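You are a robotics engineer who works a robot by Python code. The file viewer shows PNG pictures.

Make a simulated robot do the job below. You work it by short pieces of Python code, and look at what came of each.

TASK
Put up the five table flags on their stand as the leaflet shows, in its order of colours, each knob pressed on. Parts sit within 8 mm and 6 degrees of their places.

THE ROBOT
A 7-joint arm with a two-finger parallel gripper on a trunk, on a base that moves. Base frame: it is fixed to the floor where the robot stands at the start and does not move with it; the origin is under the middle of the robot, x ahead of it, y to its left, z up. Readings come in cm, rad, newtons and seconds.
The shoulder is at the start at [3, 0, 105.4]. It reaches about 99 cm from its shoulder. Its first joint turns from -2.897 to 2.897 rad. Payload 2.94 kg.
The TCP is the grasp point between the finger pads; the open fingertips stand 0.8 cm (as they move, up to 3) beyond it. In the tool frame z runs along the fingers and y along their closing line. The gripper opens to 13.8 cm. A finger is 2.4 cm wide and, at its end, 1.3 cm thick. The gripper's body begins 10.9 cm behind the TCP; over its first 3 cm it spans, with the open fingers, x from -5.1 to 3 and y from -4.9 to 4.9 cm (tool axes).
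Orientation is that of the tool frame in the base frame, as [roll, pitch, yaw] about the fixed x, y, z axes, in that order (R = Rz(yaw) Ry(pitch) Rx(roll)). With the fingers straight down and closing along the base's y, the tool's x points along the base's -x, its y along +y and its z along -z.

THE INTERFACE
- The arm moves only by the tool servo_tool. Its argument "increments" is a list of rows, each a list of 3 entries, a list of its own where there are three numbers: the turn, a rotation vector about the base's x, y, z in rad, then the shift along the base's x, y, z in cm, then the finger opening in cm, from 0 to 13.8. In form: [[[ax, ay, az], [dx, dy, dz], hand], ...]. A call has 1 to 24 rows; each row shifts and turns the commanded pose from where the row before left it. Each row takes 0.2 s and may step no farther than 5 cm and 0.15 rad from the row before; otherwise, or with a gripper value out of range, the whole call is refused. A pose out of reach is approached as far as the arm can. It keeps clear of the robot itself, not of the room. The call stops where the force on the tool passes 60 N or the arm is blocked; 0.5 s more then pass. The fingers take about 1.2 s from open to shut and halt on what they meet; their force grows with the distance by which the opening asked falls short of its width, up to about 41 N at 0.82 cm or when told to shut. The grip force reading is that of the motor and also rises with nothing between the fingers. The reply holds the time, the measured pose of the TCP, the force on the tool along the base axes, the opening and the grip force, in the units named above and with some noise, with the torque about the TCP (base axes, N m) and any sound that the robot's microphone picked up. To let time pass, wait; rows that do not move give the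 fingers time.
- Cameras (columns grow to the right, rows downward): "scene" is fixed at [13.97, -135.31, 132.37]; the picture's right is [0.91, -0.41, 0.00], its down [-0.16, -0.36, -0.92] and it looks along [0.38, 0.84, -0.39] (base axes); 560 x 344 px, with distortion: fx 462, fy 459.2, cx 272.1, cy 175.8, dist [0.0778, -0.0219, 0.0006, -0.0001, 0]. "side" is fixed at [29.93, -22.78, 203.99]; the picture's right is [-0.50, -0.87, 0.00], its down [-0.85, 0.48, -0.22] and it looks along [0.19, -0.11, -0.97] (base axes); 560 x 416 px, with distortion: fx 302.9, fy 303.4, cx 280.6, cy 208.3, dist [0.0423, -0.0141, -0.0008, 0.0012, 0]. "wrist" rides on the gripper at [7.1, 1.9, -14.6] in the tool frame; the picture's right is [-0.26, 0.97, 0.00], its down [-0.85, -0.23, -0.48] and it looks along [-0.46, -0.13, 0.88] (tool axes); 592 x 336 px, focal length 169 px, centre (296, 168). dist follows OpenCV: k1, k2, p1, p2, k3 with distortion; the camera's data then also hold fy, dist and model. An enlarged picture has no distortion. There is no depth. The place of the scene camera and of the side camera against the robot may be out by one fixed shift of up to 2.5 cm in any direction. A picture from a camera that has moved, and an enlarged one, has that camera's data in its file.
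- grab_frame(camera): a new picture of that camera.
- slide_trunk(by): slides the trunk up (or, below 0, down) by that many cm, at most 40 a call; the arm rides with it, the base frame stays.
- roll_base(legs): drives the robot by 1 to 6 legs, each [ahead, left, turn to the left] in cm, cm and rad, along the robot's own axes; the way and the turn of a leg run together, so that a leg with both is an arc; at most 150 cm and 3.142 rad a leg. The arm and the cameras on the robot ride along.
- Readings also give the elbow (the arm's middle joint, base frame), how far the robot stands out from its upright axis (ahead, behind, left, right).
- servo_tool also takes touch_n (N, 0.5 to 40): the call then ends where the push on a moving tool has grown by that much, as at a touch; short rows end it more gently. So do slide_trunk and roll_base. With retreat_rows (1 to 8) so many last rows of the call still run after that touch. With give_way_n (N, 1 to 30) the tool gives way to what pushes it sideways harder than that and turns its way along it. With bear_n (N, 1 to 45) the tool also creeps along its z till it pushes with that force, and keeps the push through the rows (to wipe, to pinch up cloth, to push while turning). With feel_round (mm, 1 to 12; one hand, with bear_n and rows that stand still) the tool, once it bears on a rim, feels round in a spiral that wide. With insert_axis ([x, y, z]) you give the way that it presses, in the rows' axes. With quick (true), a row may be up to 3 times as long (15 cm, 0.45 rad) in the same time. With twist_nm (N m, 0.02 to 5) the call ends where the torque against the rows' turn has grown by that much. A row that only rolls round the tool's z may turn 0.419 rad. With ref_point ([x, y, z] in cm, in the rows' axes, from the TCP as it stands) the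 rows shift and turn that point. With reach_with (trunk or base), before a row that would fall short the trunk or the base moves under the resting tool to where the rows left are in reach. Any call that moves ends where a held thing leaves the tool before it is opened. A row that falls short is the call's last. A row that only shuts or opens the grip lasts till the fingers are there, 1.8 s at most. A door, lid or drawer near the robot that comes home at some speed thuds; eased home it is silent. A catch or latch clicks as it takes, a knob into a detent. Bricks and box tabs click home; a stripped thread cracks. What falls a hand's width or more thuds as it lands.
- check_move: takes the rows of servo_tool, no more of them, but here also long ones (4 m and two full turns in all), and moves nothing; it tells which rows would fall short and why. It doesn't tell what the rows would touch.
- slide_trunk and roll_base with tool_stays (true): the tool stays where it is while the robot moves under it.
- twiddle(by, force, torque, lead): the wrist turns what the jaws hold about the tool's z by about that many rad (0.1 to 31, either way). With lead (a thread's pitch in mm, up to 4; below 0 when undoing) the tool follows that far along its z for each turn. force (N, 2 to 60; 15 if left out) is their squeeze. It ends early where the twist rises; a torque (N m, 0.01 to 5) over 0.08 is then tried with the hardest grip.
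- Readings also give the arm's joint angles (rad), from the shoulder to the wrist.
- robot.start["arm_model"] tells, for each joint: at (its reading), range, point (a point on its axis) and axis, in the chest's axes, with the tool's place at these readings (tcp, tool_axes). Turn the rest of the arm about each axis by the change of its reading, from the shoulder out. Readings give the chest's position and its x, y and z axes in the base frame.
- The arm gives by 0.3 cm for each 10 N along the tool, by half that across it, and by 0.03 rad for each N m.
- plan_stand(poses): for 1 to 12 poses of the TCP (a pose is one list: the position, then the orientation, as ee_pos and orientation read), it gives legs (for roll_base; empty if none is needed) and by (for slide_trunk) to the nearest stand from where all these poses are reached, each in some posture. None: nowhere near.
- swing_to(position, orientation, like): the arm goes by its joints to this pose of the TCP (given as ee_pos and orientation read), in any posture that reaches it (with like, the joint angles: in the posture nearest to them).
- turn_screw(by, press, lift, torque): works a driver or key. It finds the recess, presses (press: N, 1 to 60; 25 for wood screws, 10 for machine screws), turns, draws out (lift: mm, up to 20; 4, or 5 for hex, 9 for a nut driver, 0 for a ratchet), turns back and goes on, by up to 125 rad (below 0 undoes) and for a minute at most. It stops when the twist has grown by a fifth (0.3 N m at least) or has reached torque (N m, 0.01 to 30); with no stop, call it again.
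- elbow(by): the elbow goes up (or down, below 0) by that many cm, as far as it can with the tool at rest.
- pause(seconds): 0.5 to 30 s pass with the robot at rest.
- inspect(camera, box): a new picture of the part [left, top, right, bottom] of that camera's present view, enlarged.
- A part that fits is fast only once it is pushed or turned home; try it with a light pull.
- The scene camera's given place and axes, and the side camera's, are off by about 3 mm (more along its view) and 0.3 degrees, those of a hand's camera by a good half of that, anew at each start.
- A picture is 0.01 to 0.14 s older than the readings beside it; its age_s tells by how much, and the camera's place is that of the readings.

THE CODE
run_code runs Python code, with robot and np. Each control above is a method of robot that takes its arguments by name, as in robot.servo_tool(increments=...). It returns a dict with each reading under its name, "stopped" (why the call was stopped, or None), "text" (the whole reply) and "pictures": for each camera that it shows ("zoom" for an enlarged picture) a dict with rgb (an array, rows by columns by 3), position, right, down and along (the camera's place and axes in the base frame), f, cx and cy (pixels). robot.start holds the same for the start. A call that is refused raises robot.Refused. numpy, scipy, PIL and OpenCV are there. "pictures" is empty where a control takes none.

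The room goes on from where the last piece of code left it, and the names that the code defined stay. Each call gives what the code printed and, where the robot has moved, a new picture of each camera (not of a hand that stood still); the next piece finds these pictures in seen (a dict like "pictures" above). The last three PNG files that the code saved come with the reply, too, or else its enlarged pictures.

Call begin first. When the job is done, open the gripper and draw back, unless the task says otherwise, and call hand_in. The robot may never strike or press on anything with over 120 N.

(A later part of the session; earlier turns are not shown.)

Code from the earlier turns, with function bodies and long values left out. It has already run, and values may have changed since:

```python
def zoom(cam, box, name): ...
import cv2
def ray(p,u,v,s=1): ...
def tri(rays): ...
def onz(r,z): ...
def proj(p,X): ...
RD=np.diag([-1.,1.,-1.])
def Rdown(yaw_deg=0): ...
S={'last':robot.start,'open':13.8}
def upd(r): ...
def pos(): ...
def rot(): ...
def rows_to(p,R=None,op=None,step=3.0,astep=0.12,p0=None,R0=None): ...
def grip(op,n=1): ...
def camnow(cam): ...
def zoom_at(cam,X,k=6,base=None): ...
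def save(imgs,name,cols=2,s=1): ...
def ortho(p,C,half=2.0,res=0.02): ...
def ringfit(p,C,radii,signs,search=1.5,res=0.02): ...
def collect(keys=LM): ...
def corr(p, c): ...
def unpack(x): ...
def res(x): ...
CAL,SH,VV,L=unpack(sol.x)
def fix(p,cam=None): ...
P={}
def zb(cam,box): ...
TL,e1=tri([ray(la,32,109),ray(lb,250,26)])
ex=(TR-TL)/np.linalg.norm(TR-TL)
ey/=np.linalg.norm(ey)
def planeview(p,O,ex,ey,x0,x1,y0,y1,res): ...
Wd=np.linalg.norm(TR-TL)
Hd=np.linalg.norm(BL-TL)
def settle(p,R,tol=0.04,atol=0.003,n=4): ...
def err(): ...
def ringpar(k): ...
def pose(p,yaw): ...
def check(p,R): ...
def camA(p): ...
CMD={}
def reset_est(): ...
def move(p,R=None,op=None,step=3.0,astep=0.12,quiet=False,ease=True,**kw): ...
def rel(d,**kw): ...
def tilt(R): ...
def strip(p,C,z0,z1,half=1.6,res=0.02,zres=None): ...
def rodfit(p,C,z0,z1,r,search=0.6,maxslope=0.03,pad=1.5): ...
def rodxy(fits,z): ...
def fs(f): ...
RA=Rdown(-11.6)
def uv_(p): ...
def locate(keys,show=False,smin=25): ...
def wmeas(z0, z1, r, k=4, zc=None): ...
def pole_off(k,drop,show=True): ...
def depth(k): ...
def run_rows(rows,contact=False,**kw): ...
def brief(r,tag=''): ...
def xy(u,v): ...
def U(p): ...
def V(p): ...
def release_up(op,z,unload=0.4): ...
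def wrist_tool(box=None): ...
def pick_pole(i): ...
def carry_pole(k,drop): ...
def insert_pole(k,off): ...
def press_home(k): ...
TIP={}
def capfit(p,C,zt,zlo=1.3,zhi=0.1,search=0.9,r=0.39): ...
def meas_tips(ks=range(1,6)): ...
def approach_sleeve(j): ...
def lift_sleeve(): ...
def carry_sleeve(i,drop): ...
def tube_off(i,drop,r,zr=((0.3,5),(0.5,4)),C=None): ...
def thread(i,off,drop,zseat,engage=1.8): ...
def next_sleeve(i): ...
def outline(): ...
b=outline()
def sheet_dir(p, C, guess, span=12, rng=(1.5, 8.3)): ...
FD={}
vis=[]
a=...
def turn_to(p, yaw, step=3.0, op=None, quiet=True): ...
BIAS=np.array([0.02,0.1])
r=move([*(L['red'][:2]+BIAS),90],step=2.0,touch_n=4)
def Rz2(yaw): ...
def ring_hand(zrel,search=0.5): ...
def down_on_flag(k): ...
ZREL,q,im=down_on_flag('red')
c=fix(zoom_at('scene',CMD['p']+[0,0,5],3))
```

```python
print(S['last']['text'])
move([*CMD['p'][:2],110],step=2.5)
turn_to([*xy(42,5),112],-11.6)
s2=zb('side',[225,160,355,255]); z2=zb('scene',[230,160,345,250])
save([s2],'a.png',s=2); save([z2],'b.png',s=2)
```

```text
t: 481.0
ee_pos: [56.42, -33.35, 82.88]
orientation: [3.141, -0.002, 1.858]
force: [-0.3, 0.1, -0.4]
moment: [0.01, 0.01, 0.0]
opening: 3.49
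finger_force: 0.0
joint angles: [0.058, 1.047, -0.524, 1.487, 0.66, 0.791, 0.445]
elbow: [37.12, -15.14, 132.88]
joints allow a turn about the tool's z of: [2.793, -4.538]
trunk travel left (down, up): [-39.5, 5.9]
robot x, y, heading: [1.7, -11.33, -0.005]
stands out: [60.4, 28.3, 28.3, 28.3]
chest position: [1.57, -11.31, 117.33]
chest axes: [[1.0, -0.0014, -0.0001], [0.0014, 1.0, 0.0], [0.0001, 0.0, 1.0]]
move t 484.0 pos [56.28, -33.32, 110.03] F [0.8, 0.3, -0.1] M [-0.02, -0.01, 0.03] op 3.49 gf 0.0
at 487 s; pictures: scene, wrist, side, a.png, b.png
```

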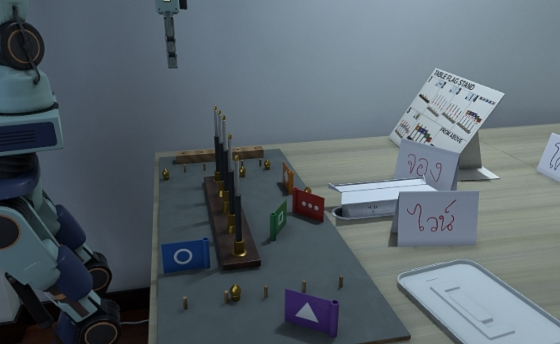

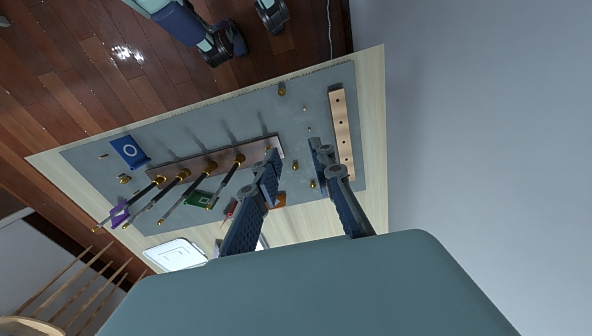

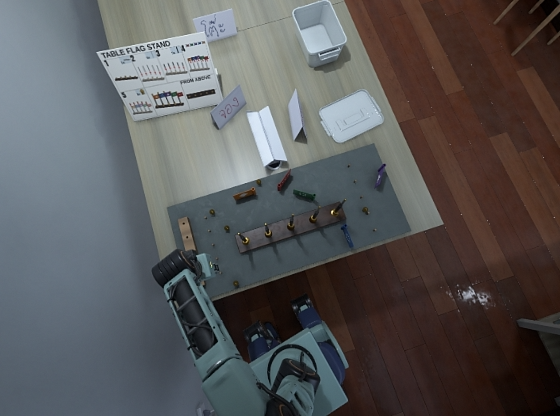

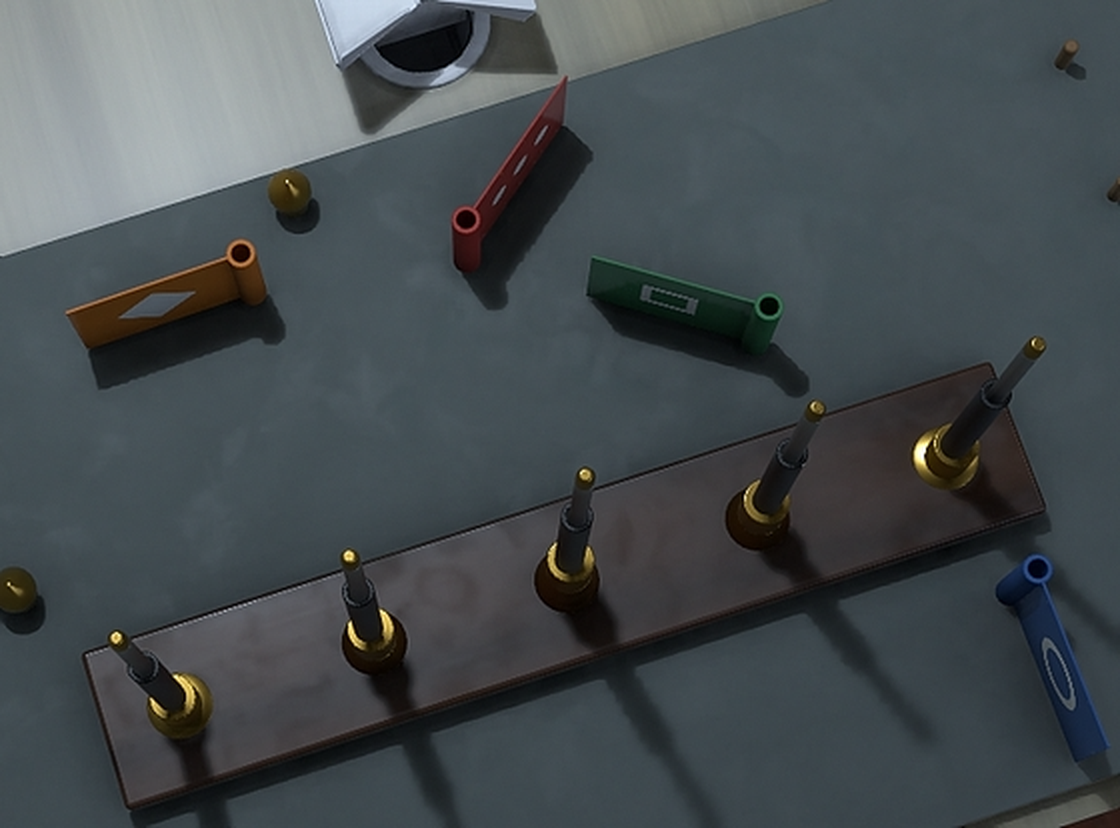

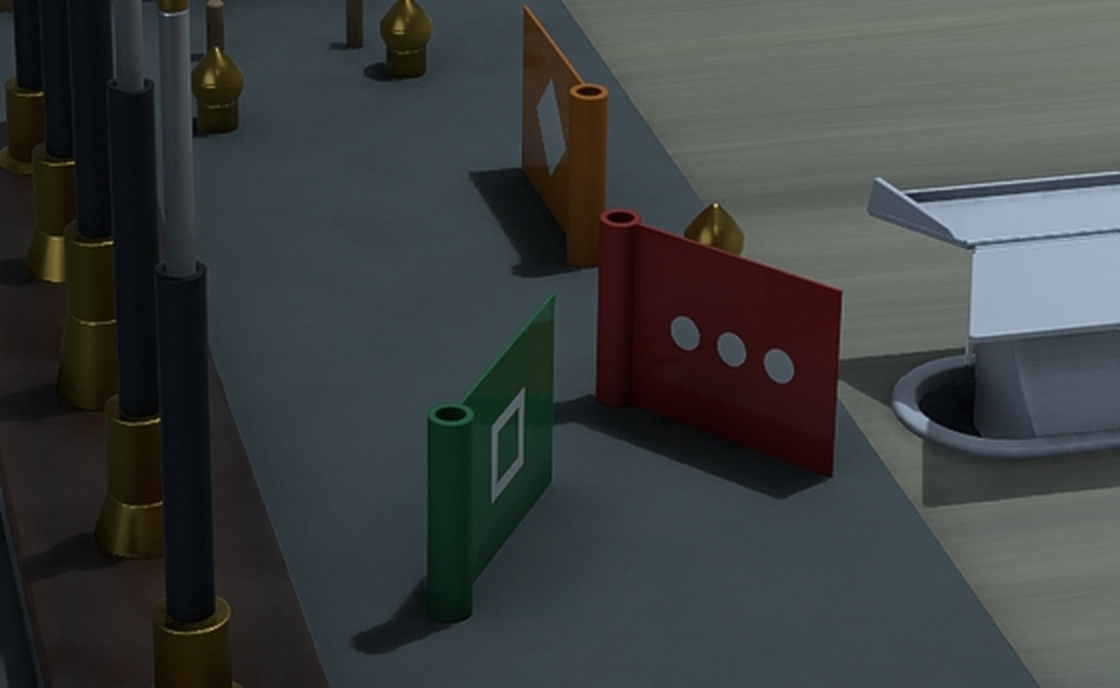

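```python
X,e=tri([ray(z2,620,218,2),ray(s2,466,219,2)]); XE,e2=tri([ray(z2,841,291,2),ray(s2,566,77,2)]); print(X,e,XE,e2)
p=fix(zoom_at('side',X,6)); Xr,s,im=ringfit(p,np.array([X[0],X[1],82.57]),[0.5,0.72],[1,-0.6],search=0.5); print(Xr,s)
L['red']=(Xr+X)/2; L['red'][2]=82.57
d=XE-X; g=np.degrees(np.arctan2(d[1],d[0])); a,s,_=sheet_dir(p,L['red'],g); FD['red']=(a+g)/2; print(g,a,uv_(L['red']))
def down_on_flag(k):
    r=move([*CMD['p'][:2],L[k][2]+5],step=2.0,touch_n=3); assert not r['stopped']
    q=wrist_tool([246.,115.,345.,171.]); X,s,im=ringfit(q,np.array([0,0,-5.]),[0.5,0.72],[1,-0.6],search=0.6); print(' from above',X[:2],round(s))
    save([q,im],'a.png'); assert s>25
    r=move([*CMD['p'][:2],L[k][2]+0.3],step=1.5,touch_n=3); assert not r['stopped']
    zrel=L[k][2]-(CMD['p'][2]+pos()[2])/2
    e,s,q,im=ring_hand(zrel); print(' tube in hand',e,round(s),zrel); save([q,im],'a.png'); assert s>25
    if abs(e[1]+0.05)>0.08 or abs(e[0])>0.25:
        d=Rz2(S['yaw'])@np.array([e[0]*0.7,e[1]+0.05]); rel([*d,0],quiet=True)
        zrel=L[k][2]-(CMD['p'][2]+pos()[2])/2
        e,s,q,im=ring_hand(zrel); print(' again',e,round(s),zrel); assert s>25
    return zrel,q,im
print(check([*L['red'][:2],82.9],Rdown(FD['red'])))
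turn_to([*(L['red'][:2]+BIAS),110],FD['red'],op=3.5)
ZREL,q,im=down_on_flag('red')
c=fix(zoom_at('scene',CMD['p']+[0,0,5],3)); save([q,c,im],'a.png',cols=3)
```

```text
[ 62.845 -39.986  82.556] [0.02, 0.02] [ 66.765 -47.809  82.543] [0.03, 0.03]
[ 62.843 -39.974  82.57 ] 73.99696350097656
-63.385176800512085 -63.28517680051277 [ 69.6 -26.4  82.6]
every row is in reach
move t 500.1 pos [62.84, -39.74, 87.52] F [0.7, 0.0, -0.3] M [0.02, 0.0, -0.04] op 3.54 gf 0.1 
 from above [ 0.07  -0.089] 49
move t 502.5 pos [62.71, -39.86, 82.69] F [-0.3, 0.3, -0.9] M [-0.01, -0.03, -0.01] op 3.54 gf 0.0 
 tube in hand [0.016 0.073] 32 -0.18898166711737474
 again [ 0.022 -0.079] 32 -0.21398166711736621
at 503 s; pictures: scene, wrist, side, a.png
```

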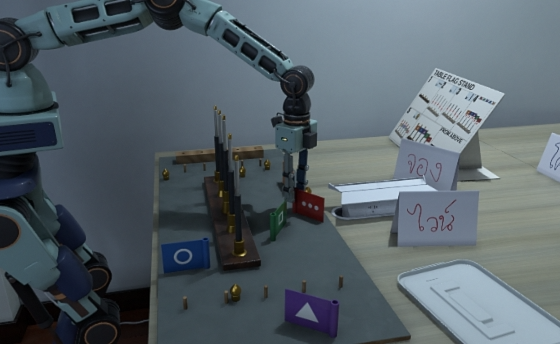

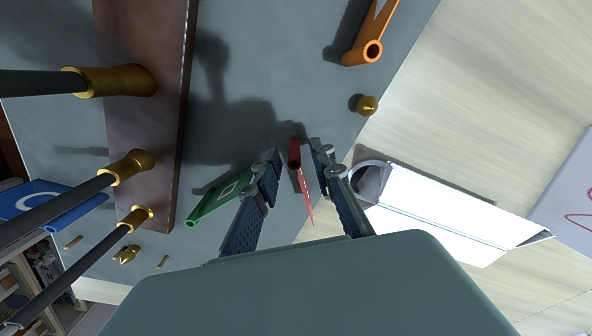

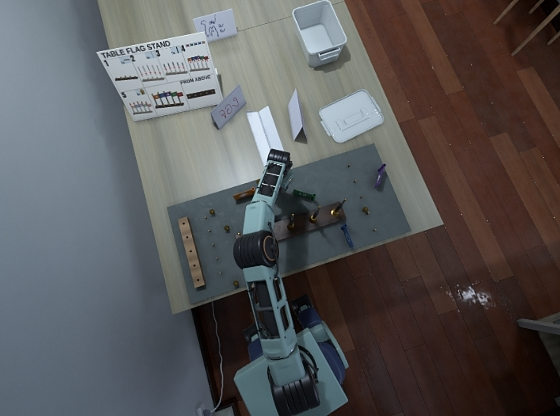

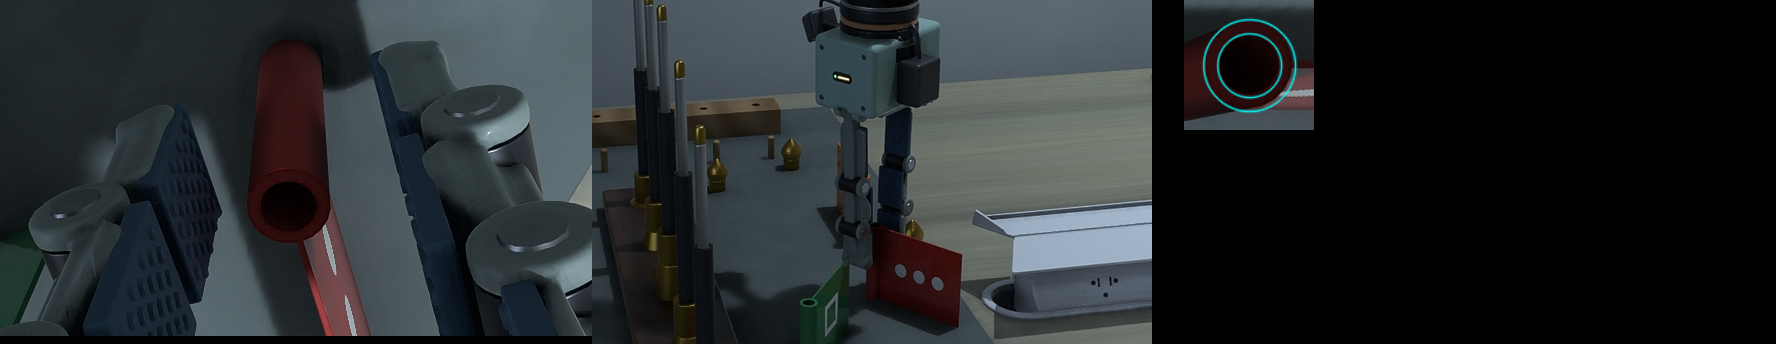

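```python
PHI=-101.64+25
def lift_flag(zrel,back=None):
    grip(2.2); r=grip(0.8); assert 1.2<r['opening']<1.7 and r['finger_force']>12
    drop=(pos()[2]+CMD['p'][2])/2-75.72
    r=rel([0,0,2.0],step=0.8,touch_n=6); assert not r['stopped']
    if back is not None: rel([*back,2],step=1.0,quiet=True)
    move([*CMD['p'][:2],112.5],step=2.5,quiet=True)
    e,s,q,im=ring_hand(zrel); print(' tube in hand',e,round(s)); 
    return drop,e
def tipdisc(p,C):
    X,s,im=ringfit(p,np.array([C[0],C[1],C[2]-0.08]),[0.24],[-1],search=0.45,res=0.01); return X,s,im
def flag_off(i,drop,zrel):
    C=TIP[i]; zt=C[2]; z=(CMD['p'][2]+pos()[2])/2; zb_=z-drop
    c=fix(zoom_at('scene',C+[0,0,3],6)); w=fix(zoom_at('wrist',C+[0,0,5],5))
    gs=capfit(c,C,zt,1.2,-0.4,search=0.5); fsn=rodfit(c,C,zb_+0.3,zb_+3.5,0.72,search=0.5,maxslope=0.0)
    print('  scene cap',fs(gs),'tube',fs(fsn),'n',gs['n'])
    gw=capfit(w,C,zt,1.4,0.0,search=0.5)
    X,s,im=tipdisc(w,C)
    zt_top=w['position'][2]-14.7+zrel+ (0)
    Y,s2,im2=ringfit(w,np.array([C[0],C[1],z+zrel]),[0.5,0.72],[1,-0.6],search=0.6)
    print('  wrist cap',fs(gw),'n',gw['n'],'disc',(X-C)[:2],round(s),'ring',(Y-C)[:2],round(s2),'cam z',w['position'][2]-z)
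    save([c,w],'a.png'); save([gs['vis'],fsn['vis'],gw['vis'],im,im2],'b.png',cols=5)
    print('  wrist off',(Y-X)[:2],'along scene n',(Y-X)@gs['n'],'scene off',fsn['a']-gs['a'],'cmd-tip',CMD['p'][:2]-C[:2])
    return (Y-X)[:2],fsn['a']-gs['a'],gs['n'][:2]
DROP,EH=lift_flag(ZREL); print(DROP)
def over_pole(i,yaw,drop,eh):
    T=TIP[i][:2]+BIAS*0.8-Rz2(yaw)@(eh-[0,-0.05])
    turn_to([*T,112.5],yaw)
    move([*T,TIP[i][2]+drop+3.2],step=2)
over_pole(5,PHI,DROP,EH)
o=flag_off(5,DROP,ZREL)
```

```text
grip t 503.4 pos [62.87, -39.87, 82.75] F [0.21, -0.14, 0.14] M [0.01, -0.02, 0.02] op 2.2 gf 0.1 
grip t 504.2 pos [62.86, -39.87, 82.74] F [-0.26, -0.35, 0.06] M [0.03, 0.0, -0.01] op 1.38 gf 26.7 
move t 505.6 pos [62.95, -39.68, 84.99] F [-0.2, 0.3, -0.4] M [0.01, -0.02, -0.05] op 1.38 gf 26.8 
 tube in hand [ 0.206 -0.01 ] 26
7.0639816671173605
move t 512.3 pos [41.85, -54.71, 110.2] F [-0.4, 0.6, -1.4] M [0.01, 0.01, 0.0] op 1.38 gf 26.5 
  scene cap {'a': 0.0, 'b': 0.0, 'r': 0.39, 'score': 11.289} tube {'a': -0.5, 'b': -0.0, 'r': 0.74, 'score': 1.781} n [ 0.943 -0.334  0.   ]
  wrist cap {'a': 0.1, 'b': 0.0, 'r': 0.37, 'score': 15.93} n [-0.999  0.034  0.   ] disc [-0.13   0.003] 28 ring [-0.003  0.082] 21 cam z 14.485813842527506
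  wrist off [0.127 0.079] along scene n 0.09360364842650931 scene off -0.5000000000000004 cmd-tip [-0.074  0.266]
at 512 s; pictures: scene, wrist, side, a.png, b.png
```

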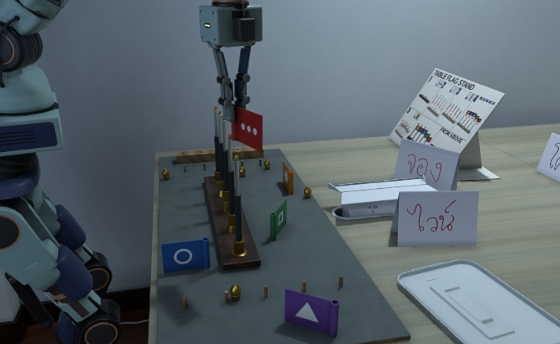

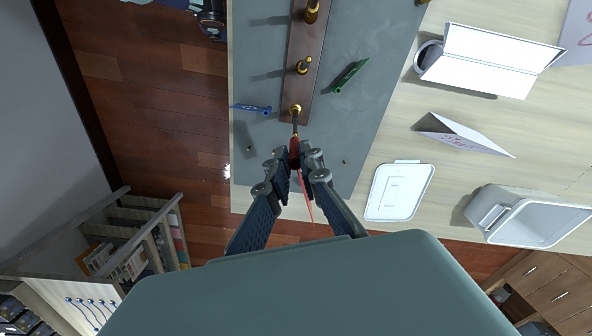

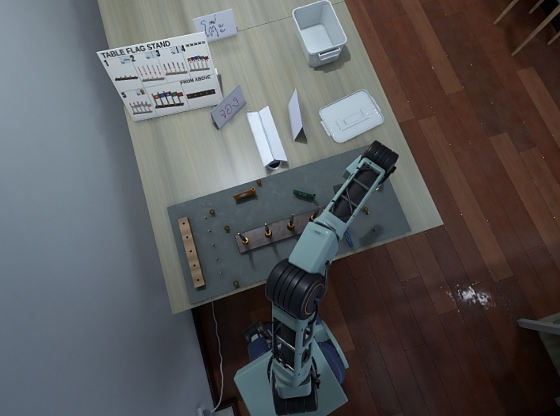

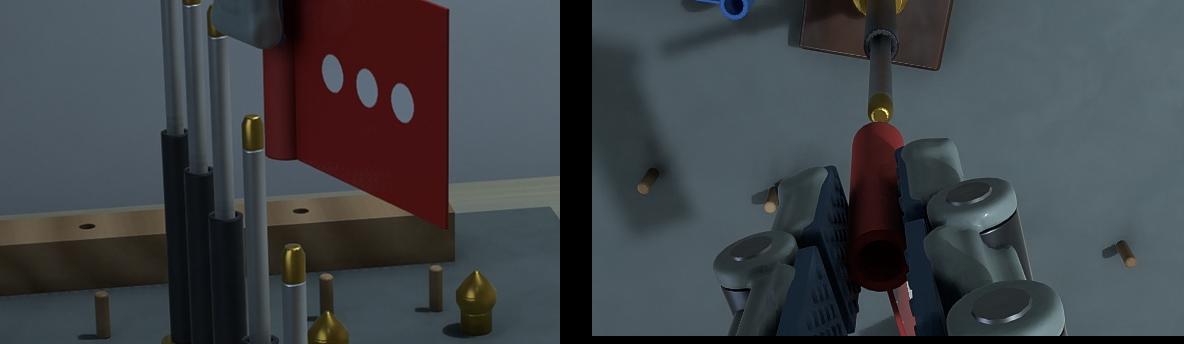

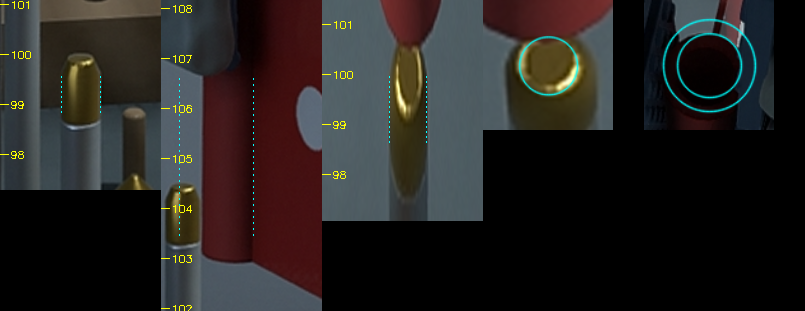

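```python
def flag_overlay(p,C,ztop,phi,H=6.85,Lg=8.75,gam=0.7):
    im=np.clip((p['rgb']/255.)**gam*255,0,255).astype(np.uint8); s=2
    im=cv2.resize(im,None,fx=s,fy=s,interpolation=cv2.INTER_CUBIC)
    d=np.array([np.cos(np.radians(phi)),np.sin(np.radians(phi)),0]); O=np.array([C[0],C[1],ztop])
    Q=[O+d*t for t in np.arange(0.75,Lg+0.01,0.5)]; Q+=[q-[0,0,H] for q in Q]; Q+=[O+d*Lg-[0,0,z] for z in np.arange(0,H,0.5)]
    for a in np.radians(np.arange(0,360,15)):
        for z in (0,H): Q.append(O+[0.72*np.cos(a),0.72*np.sin(a),-z])
    for q in Q:
        u,v=(proj(p,q)+0.5)*s-0.5; cv2.circle(im,(int(round(u)),int(round(v))),1,(0,255,255),-1)
    return im
z=(CMD['p'][2]+pos()[2])/2
c=fix(zoom_at('scene',TIP[5]+[0,-2,5],6)); save([flag_overlay(c,TIP[5],z+ZREL,PHI)],'a.png')
q=wrist_tool([246.,122.,345.,178.+0]); save([flag_overlay(q,[0,-0.05],ZREL,0)],'b.png')
```

```text
at 512 s; pictures: a.png, b.png
```

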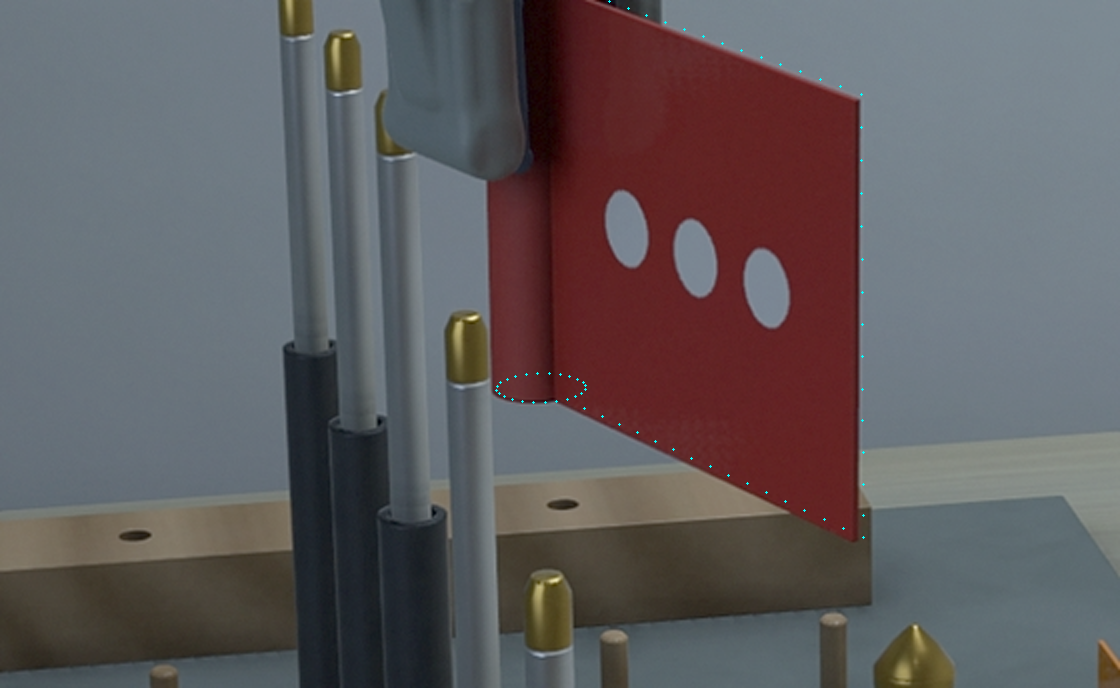

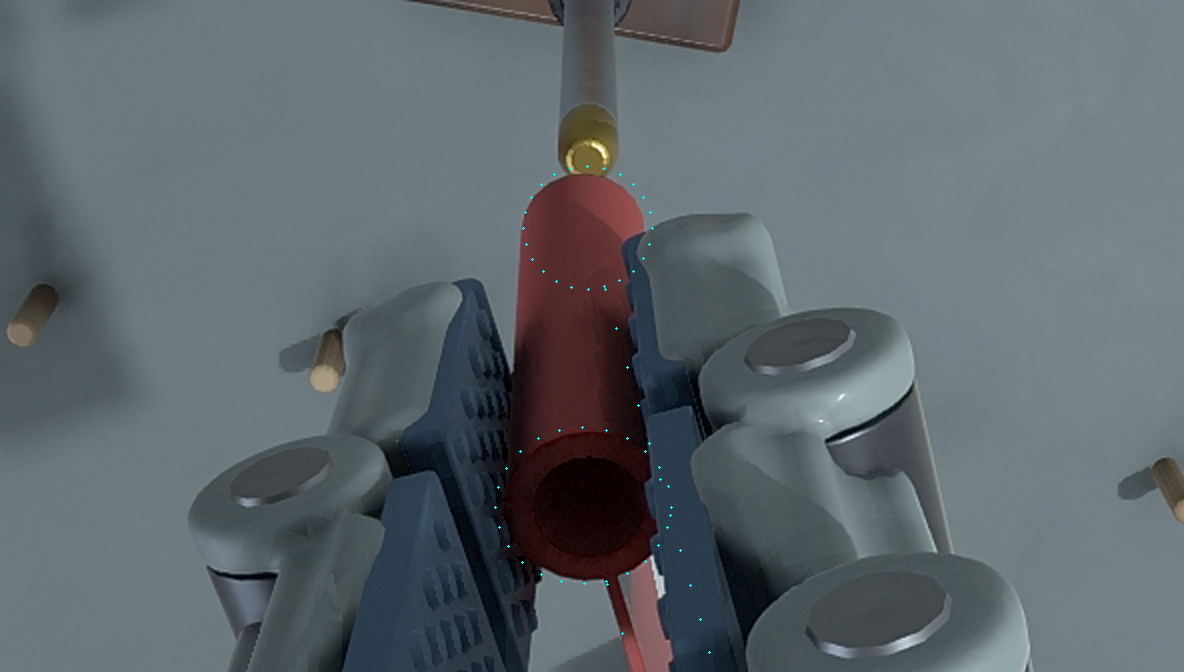

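```python
FR=([0.46,0.69],[1,-0.5])
def ring_hand(zrel,search=0.5):
    q=wrist_tool([246.,130.,345.,186.]); X,s,im=ringfit(q,np.array([0,0,zrel]),*FR,search=search)
    return X[:2],s,q,im
def edgefit(p,C,z0,z1,side,r,search=0.35):
    im,s,zz,n=strip(p,C,z0,z1,1.6,0.02,0.04); g=cv2.GaussianBlur(im.astype(np.float32),(0,0),1.0); g=g/(g.sum(2,keepdims=True)+10)
    G=np.linalg.norm(cv2.Sobel(g,cv2.CV_32F,1,0),axis=2); prof=np.median(G,0)
    a=np.arange(-search,search,0.005); from scipy.interpolate import CubicSpline
    k=CubicSpline(s,prof)(a+side*r).argmax()
    vis,s2,z2,_=strip(p,C,z0-1,z1+1,1.6,0.02); vis[::5,int(round((a[k]+side*r-s2[0])/0.02))]=(0,255,255)
    return a[k],vis
def flag_off(i,drop,zrel):
    C=TIP[i]; zt=C[2]; z=(CMD['p'][2]+pos()[2])/2; zb_=z-drop
    c=fix(zoom_at('scene',C+[0,0,3],6)); w=fix(zoom_at('wrist',C+[0,0,5],6))
    gs=capfit(c,C,zt,1.2,-0.4,search=0.5); ea,ev=edgefit(c,C,zb_+0.3,zb_+2.5,-1,0.69)
    gw=capfit(w,C,zt,1.4,0.0,search=0.5)
    X,s,im=tipdisc(w,C)
    # all in the hand's own frame
    q=wrist_tool([246.,122.,345.,178.]); Yh,s2,im2=ringfit(q,np.array([0,0,zrel]),*FR,search=0.5)
    Xh,s3,im3=ringfit(q,np.array([0,0,zt-0.08-z]),[0.24],[-1],search=0.6,res=0.01)
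    Rw=rot()@RD.T; o=(Rw@np.array([Yh[0],Yh[1],0])-Rw@np.array([Xh[0],Xh[1],zt-z+drop]))[:2]
    print('  hand frame: tube',Yh[:2],round(s2),'tip',Xh[:2],round(s3),'-> off',o)
    print('  along scene n: wrist',round(o@gs['n'][:2],3),'scene',round(ea-gs['a'],3),'(cap',round(gs['a'],2),') cmd-tip',CMD['p'][:2]-C[:2],'read-tip',pos()[:2]-C[:2])
    save([c,q],'a.png'); save([gs['vis'],ev,im2,im3],'b.png',cols=4)
    return o,ea-gs['a'],gs['n'][:2]
o=flag_off(5,DROP,ZREL)
```

```text
hand frame: tube [0.017 0.021] 26 tip [ 0.195 -0.135] 26 -> off [0.102 0.214]
  along scene n: wrist 0.025 scene -0.07 (cap 0.0 ) cmd-tip [-0.074  0.266] read-tip [-0.084  0.247]
at 512 s; pictures: a.png, b.png
```

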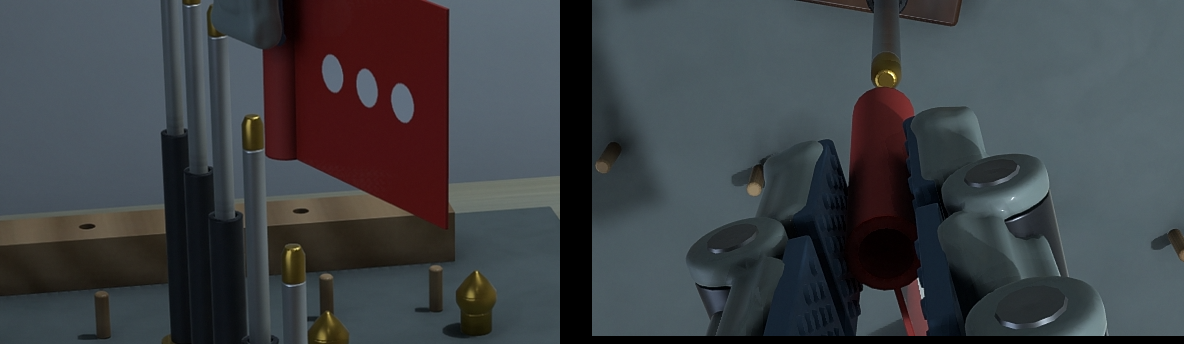

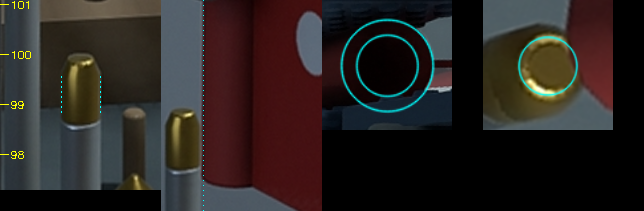

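```python
def comb(o): return o[0]+0.7*(o[1]-o[0]@o[2])*o[2]
off=comb(o); print(off)
SLV=10.55
ok=thread(5,off,DROP,L['sock5'][2]+SLV); print(ok)
z=(CMD['p'][2]+pos()[2])/2
c=fix(zoom_at('scene',TIP[5]+[0,-2,-4],5)); save([flag_overlay(c,TIP[5],z+ZREL,PHI)],'a.png')
```

```text
[0.039 0.236]
move t 516.2 pos [41.98, -54.93, 105.2] F [-0.3, 1.1, 0.0] M [0.01, 0.02, 0.01] op 1.38 gf 26.4 
 engaged 1.8020582905294873
move t 517.7 pos [41.88, -55.09, 103.67] F [-0.2, 1.1, 0.2] M [0.05, 0.02, 0.01] op 1.38 gf 26.6 
move t 519.8 pos [41.88, -55.04, 99.1] F [0.2, -0.7, -0.1] M [0.03, -0.03, -0.01] op 1.38 gf 26.0 
move t 521.7 pos [41.93, -54.95, 98.29] F [0.5, 0.7, 0.4] M [0.02, 0.0, -0.01] op 1.38 gf 26.2 STOP stopped in row 7: the force on the tool changed by as much a
 above seat -0.0620582905294782
True
at 522 s; pictures: scene, wrist, side, a.png
```

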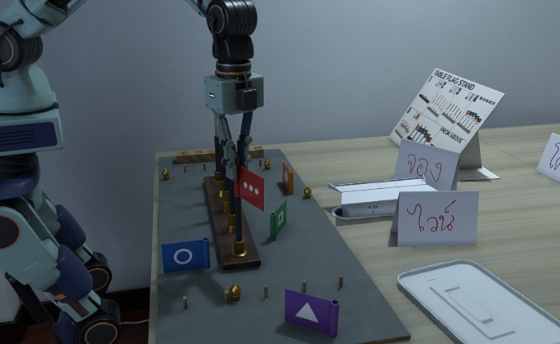

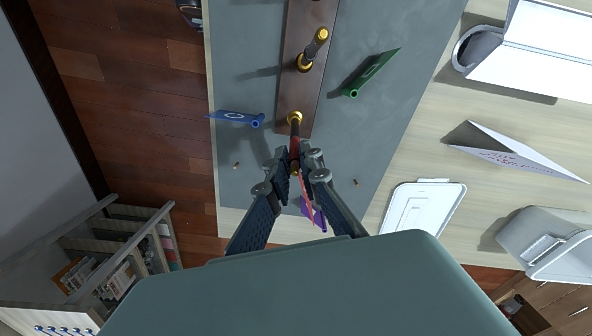

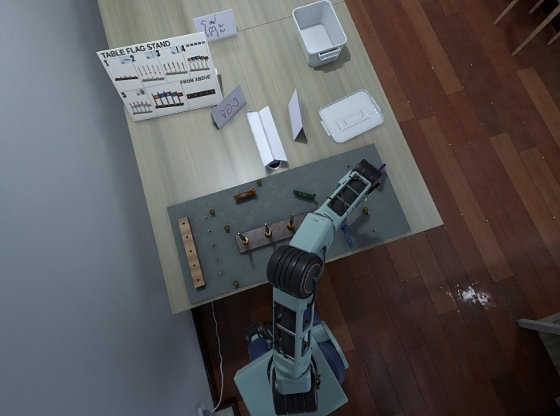

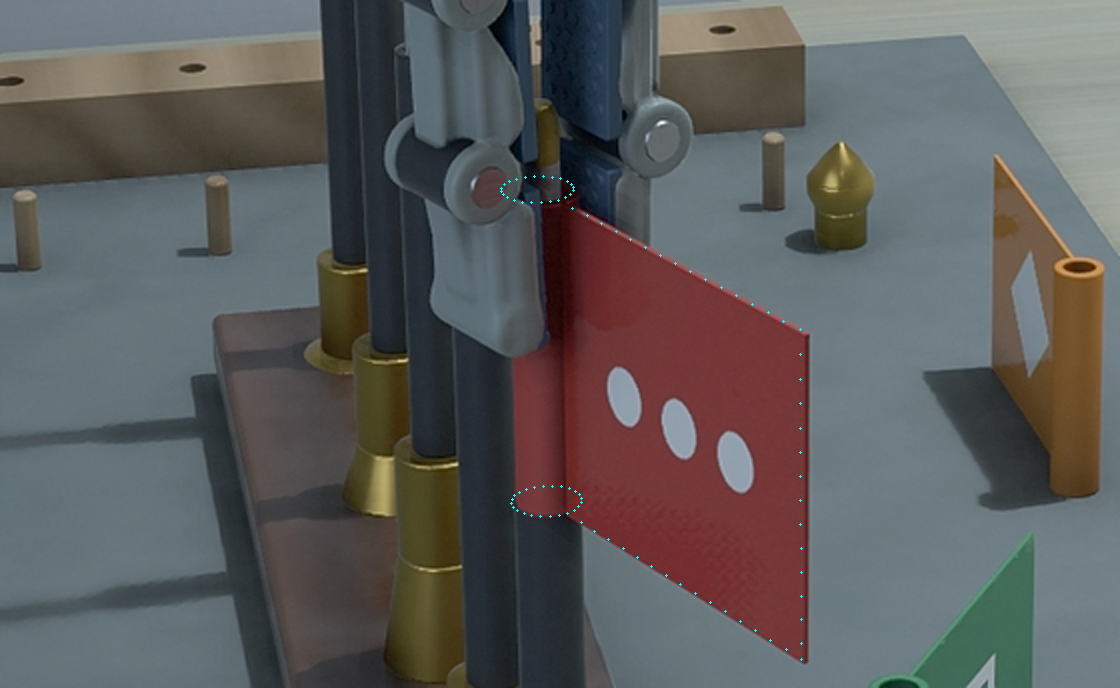

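```python
def release_flag(z=110):
    grip(1.3); grip(1.8); grip(3.0); move([*CMD['p'][:2],z],step=2.0,quiet=True)
def flag_angle_wrist(i):
    C=TIP[i].copy(); C[2]=L[f'sock{i}'][2]+17.4
    d=np.array([np.cos(np.radians(PHI)),np.sin(np.radians(PHI)),0])
    w=fix(zoom_at('wrist',C+4*d,3)); X,s,im=ringfit(w,C,*FR,search=0.8)
    a,s2,im2=sheet_dir(w,X,PHI); print(' flag',i,'dir',round(a,1),'err',round(a-PHI,1),'centre',(X-C)[:2],round(s),round(s2))
    return im2
release_flag()
im=flag_angle_wrist(5)
yaw=FD['green']-180
print(check([*L['green'][:2],82.9],Rdown(yaw)))
turn_to([*(L['green'][:2]+BIAS),110],yaw,op=3.5)
r=move([*CMD['p'][:2],94],step=2.0,touch_n=3); print(r['text'])
save([im],'b.png')
```

```text
grip t 522.5 pos [41.93, -54.95, 98.29] F [-0.24, -0.12, 0.26] M [0.0, -0.03, -0.02] op 1.38 gf 3.2 
grip t 523.2 pos [41.93, -54.95, 98.29] F [-0.09, 0.34, -0.19] M [0.0, 0.0, 0.0] op 1.79 gf 0.1 
grip t 523.9 pos [41.93, -54.95, 98.29] F [-0.1, 0.13, 0.23] M [-0.01, 0.03, 0.0] op 3.0 gf 0.1 
 flag 5 dir -77.8 err -1.2 centre [ 0.214 -0.636] 19 47
every row is in reach
move t 535.2 pos [52.02, -50.48, 93.99] F [-0.2, 0.0, 0.1] M [0.01, -0.02, -0.01] op 3.46 gf 0.0 
t: 535.2
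ee_pos: [52.02, -50.48, 93.99]
orientation: [-3.141, 0.0, 0.772]
force: [-0.2, 0.0, 0.1]
moment: [0.01, -0.02, -0.01]
opening: 3.46
finger_force: 0.0
joint angles: [0.25, 1.056, -0.826, 1.25, 0.775, 1.155, 1.25]
elbow: [35.26, -21.67, 133.05]
joints allow a turn about the tool's z of: [1.92, -5.061]
trunk travel left (down, up): [-39.4, 6.0]
robot x, y, heading: [1.7, -11.33, -0.005]
stands out: [59.3, 28.3, 28.3, 44.5]
chest position: [1.63, -11.31, 117.27]
chest axes: [[1.0, -0.0014, -0.0001], [0.0014, 1.0, 0.0001], [0.0001, -0.0001, 1.0]]
at 535 s; pictures: scene, wrist, side, b.png
```

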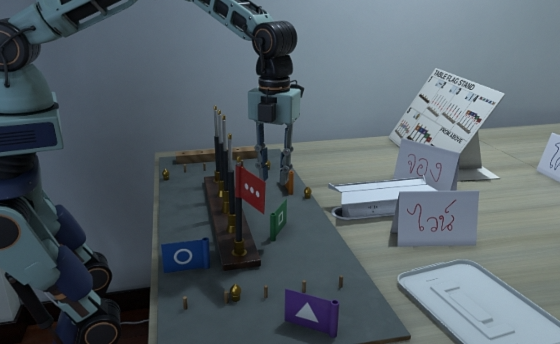

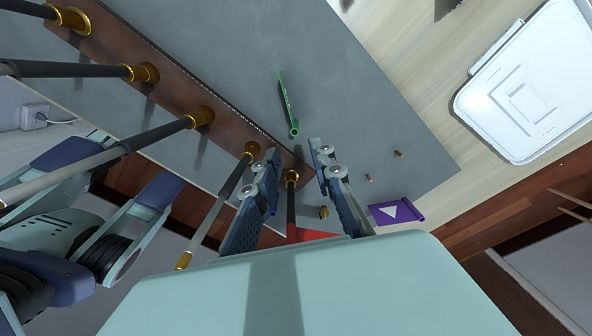

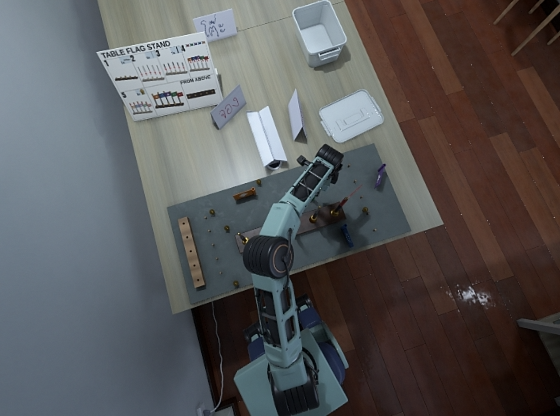

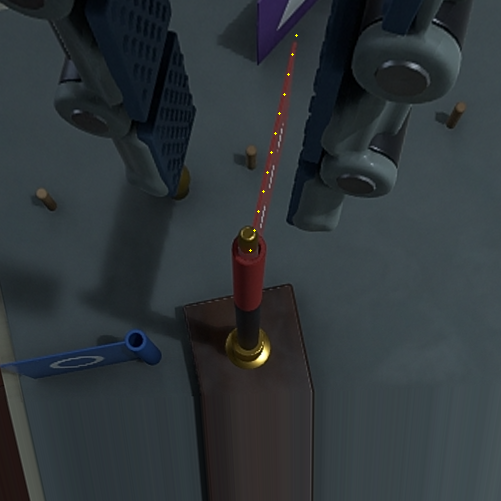

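```python
def down_on_flag(k):
    r=move([*CMD['p'][:2],L[k][2]+5],step=2.0,touch_n=3); assert not r['stopped']
    q=wrist_tool([246.,115.,345.,171.]); X,s,im=ringfit(q,np.array([0,0,-5.]),*FR,search=0.6); print(' from above',X[:2],round(s))
    save([q,im],'a.png'); assert s>18
    r=move([*CMD['p'][:2],L[k][2]+0.3],step=1.5,touch_n=3); assert not r['stopped']
    zrel=L[k][2]-(CMD['p'][2]+pos()[2])/2
    e,s,q,im=ring_hand(zrel); print(' tube in hand',e,round(s),zrel); save([q,im],'a.png'); assert s>18
    if abs(e[1]+0.03)>0.08 or abs(e[0])>0.25:
        d=Rz2(S['yaw'])@np.array([e[0]*0.7,e[1]+0.03]); rel([*d,0],quiet=True)
        zrel=L[k][2]-(CMD['p'][2]+pos()[2])/2
        e,s,q,im=ring_hand(zrel); print(' again',e,round(s),zrel); assert s>18
    return zrel,q,im
ZREL,q,im=down_on_flag('green'); save([q,im],'c.png')
DROP,EH=lift_flag(ZREL); print(DROP)
def over_pole(i,yaw,drop,eh):
    T=TIP[i][:2]+BIAS*0.6-Rz2(yaw)@(eh-[0,-0.02])
    turn_to([*T,112.5],yaw)
    move([*T,TIP[i][2]+drop+3.2],step=2)
over_pole(4,PHI+180,DROP,EH)
o=flag_off(4,DROP,ZREL)
```

```text
move t 538.1 pos [51.99, -50.41, 87.5] F [1.2, 0.3, -0.2] M [0.01, -0.01, 0.01] op 3.46 gf 0.5 
 from above [ 0.066 -0.065] 78
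move t 540.6 pos [51.88, -50.29, 83.12] F [0.4, 0.2, 0.1] M [-0.02, 0.02, 0.02] op 3.46 gf 0.1 
 tube in hand [ 0.035 -0.041] 73 -0.43633948181829396
grip t 541.1 pos [51.88, -50.3, 83.11] F [-0.1, 0.21, 0.0] M [0.0, 0.01, -0.03] op 2.2 gf 0.6 
grip t 541.9 pos [51.87, -50.3, 83.11] F [0.13, -0.12, 0.19] M [0.03, -0.02, 0.0] op 1.39 gf 26.2 
move t 543.5 pos [51.92, -50.47, 84.93] F [-0.7, 0.4, 0.1] M [0.02, -0.01, 0.05] op 1.39 gf 26.0 
 tube in hand [ 0.019 -0.05 ] 35
7.298167604228524
move t 555.8 pos [43.78, -45.43, 111.83] F [-0.4, -0.2, -0.3] M [-0.01, -0.01, 0.0] op 1.39 gf 26.3 
  hand frame: tube [ 0.021 -0.025] 20 tip [ 0.076 -0.053] 36 -> off [ 0.001 -0.062]
  along scene n: wrist 0.021 scene 0.065 (cap 0.0 ) cmd-tip [-0.03   0.037] read-tip [-0.126  0.056]
at 556 s; pictures: scene, wrist, side, c.png, a.png, b.png
```

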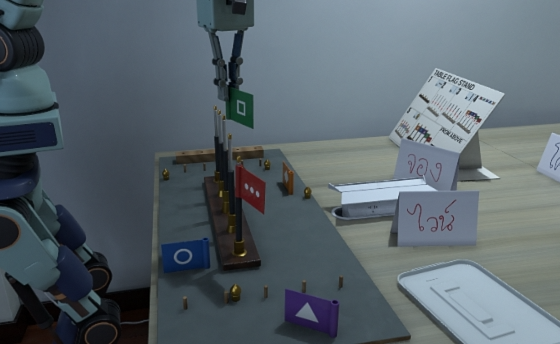

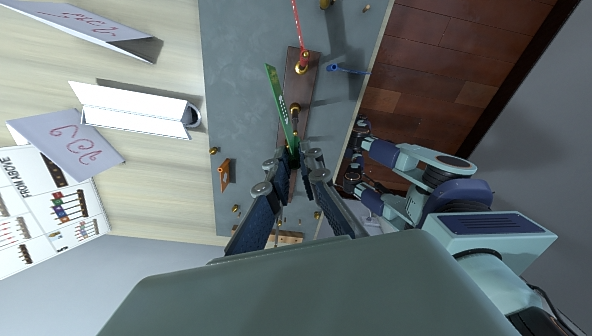

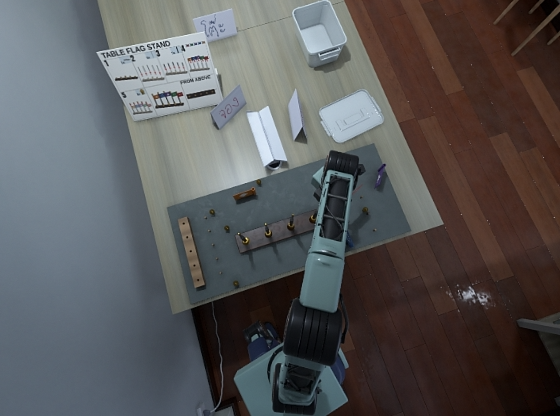

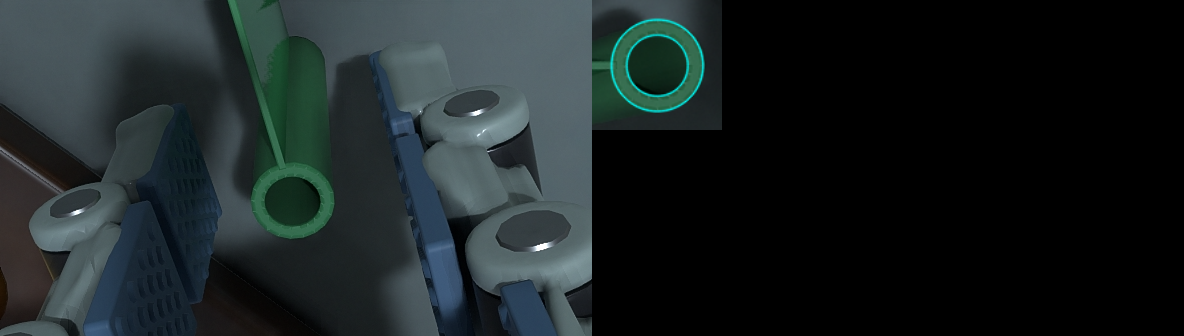

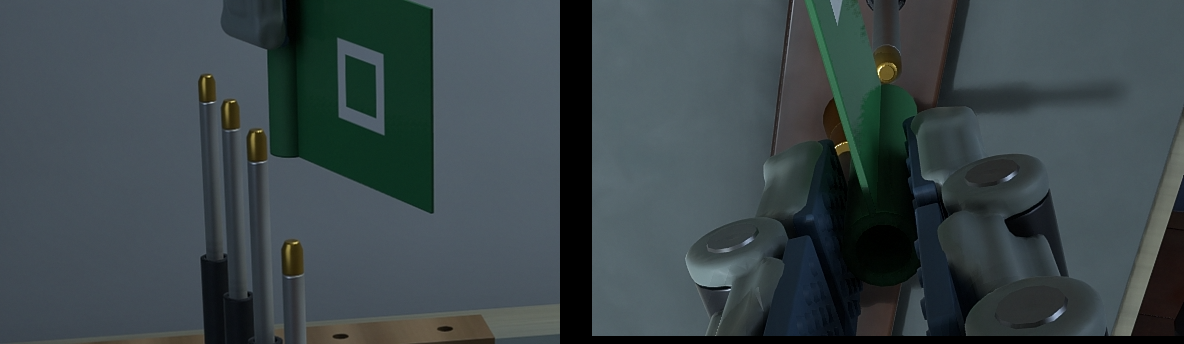

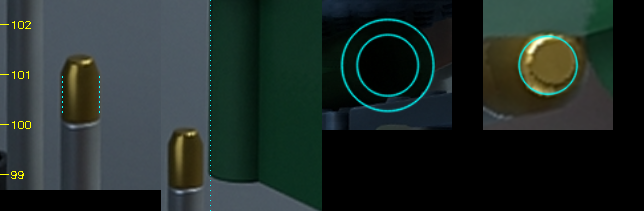

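```python
ok=thread(4,comb(o),DROP,L['sock4'][2]+SLV); print(ok)
if ok:
    release_flag(112)
    turn_to([*xy(42,-25),113],-11.6)
    print(uv_(list(S['last']['robot x, y, heading'][:2])+[0]))
    r=upd(robot.roll_base(legs=[[-6.05,-29.4,0]])); print(r['text']); reset_est()
    print(uv_(list(S['last']['robot x, y, heading'][:2])+[0]))
    def flag_angles(ks):
        b=camnow('side'); vis=[]
        for i in ks:
            C=L[f'sock{i}']+[0,0,17.4]; d=np.array([np.cos(np.radians(PHI)),np.sin(np.radians(PHI)),0])
            p=fix(zoom_at('side',C+4*d,6,b)); 
            # direction from the tube's own centre
            a,s,im=sheet_dir(p,np.array([*TIP[i][:2],C[2]]),PHI); print(' flag',i,round(a,1),'err',round(a-PHI,1),round(s)); vis.append(im)
        return vis
    save(flag_angles([4,5]),'a.png')
```

```text
move t 559.6 pos [44.03, -45.4, 106.76] F [0.2, 0.2, -0.1] M [0.01, 0.02, 0.02] op 1.39 gf 26.3 
 engaged 1.8759599585063569
move t 561.1 pos [43.93, -45.43, 105.26] F [-0.3, -0.1, -0.8] M [0.0, 0.0, 0.01] op 1.39 gf 26.4 
move t 563.4 pos [43.84, -45.32, 100.67] F [-0.2, -0.3, -0.4] M [0.04, 0.03, -0.01] op 1.39 gf 26.3 
move t 565.7 pos [43.88, -45.46, 99.83] F [0.7, -0.4, 0.6] M [-0.01, 0.04, 0.02] op 1.39 gf 26.1 STOP stopped in row 8: the force on the tool changed by as much a
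 above seat -0.15595995850635802
True
grip t 566.5 pos [43.88, -45.45, 99.83] F [0.2, 0.05, -0.17] M [-0.01, -0.03, -0.01] op 1.39 gf 3.4 
grip t 567.2 pos [43.88, -45.45, 99.83] F [0.17, -0.14, -0.12] M [0.05, -0.01, 0.01] op 1.79 gf 0.5 
grip t 567.9 pos [43.88, -45.45, 99.83] F [0.02, 0.13, -0.25] M [-0.05, -0.04, 0.01] op 3.01 gf 0.2 
[  4.  -10.7   0. ]
t: 577.2
ee_pos: [30.05, -61.93, 112.97]
orientation: [3.141, -0.004, 2.941]
force: [0.2, -0.1, -0.2]
moment: [-0.02, -0.01, 0.01]
opening: 3.01
finger_force: 0.2
joint angles: [0.25, 0.068, -0.365, 1.984, 0.026, 1.098, -0.424]
elbow: [3.79, -43.35, 153.14]
trunk travel left (down, up): [-39.4, 5.9]
robot x, y, heading: [-4.56, -40.74, -0.001]
stands out: [40.0, 28.3, 28.3, 28.3]
chest position: [-4.44, -40.53, 117.41]
chest axes: [[1.0, 0.0003, -0.0001], [-0.0003, 1.0, -0.0002], [0.0001, 0.0002, 1.0]]
[  3.8 -40.8   0. ]
 flag 4 -79.1 err -2.5 42
 flag 5 -77.7 err -1.1 51
at 577 s; pictures: scene, wrist, side, a.png
```

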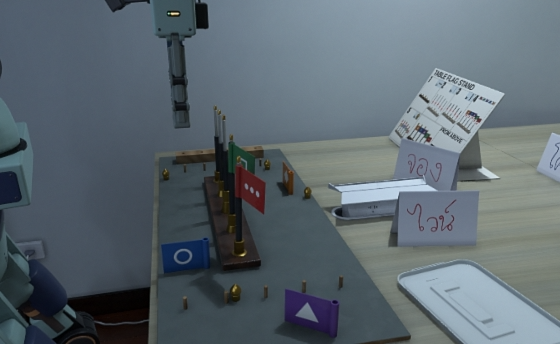

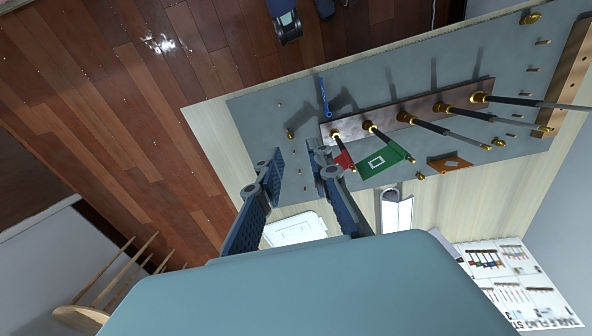

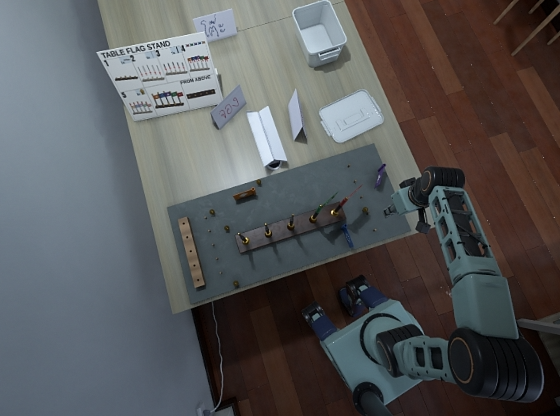

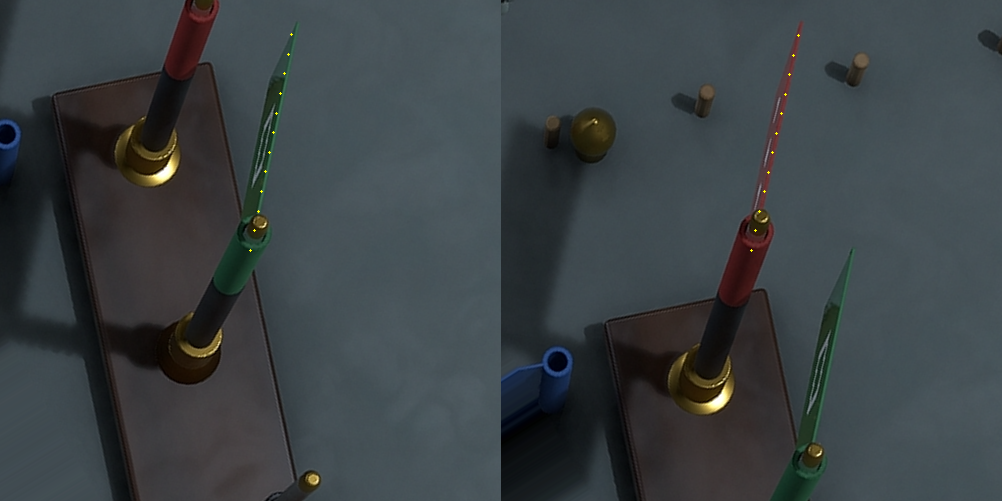

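```python
def tip_tri(i,bs,bc):
    C=TIP[i].copy(); vis=[]
    for it in range(2):
        c=fix(zoom_at('scene',C,6,bc)); s_=fix(zoom_at('side',C,6,bs))
        g=capfit(c,C,C[2],1.2,-0.4,search=0.7)
        X,s,im=ringfit(s_,C-[0,0,0.08],[0.3],[-1],search=0.9,res=0.01)
        # side camera gives the spot, scene camera one direction
        o=(X-C)[:2]; n=g['n'][:2]; o2=o+0.7*(g['a']-o@n)*n
        C[:2]+=o2
    print(i,'lean',C[:2]-L[f'sock{i}'][:2],round(np.linalg.norm(C[:2]-L[f'sock{i}'][:2]),2),'resid',round(g['a']-o@n,2),round(s))
    return C,[g['vis'],im]
bs=camnow('side'); bc=camnow('scene'); vis=[]
for i in range(1,6):
    C,v=tip_tri(i,bs,bc); TIP[i]=C; vis+=v
save(vis,'a.png',cols=10)
lc=zb('side',[140,80,192,118])
FA=planeview(lc,TL,ex,ey,Wd*0.26,Wd*0.62,Hd*0.6,Hd*0.92,0.0125); save([FA],'b.png')
```

```text
1 lean [0.001 0.04 ] 0.04 resid 0.04 22
2 lean [0.002 0.017] 0.02 resid 0.03 23
3 lean [-0.021  0.062] 0.07 resid 0.04 25
4 lean [ 0.141 -0.646] 0.66 resid 0.04 21
5 lean [ 0.155 -0.71 ] 0.73 resid -0.08 20
at 577 s; pictures: a.png, b.png
```

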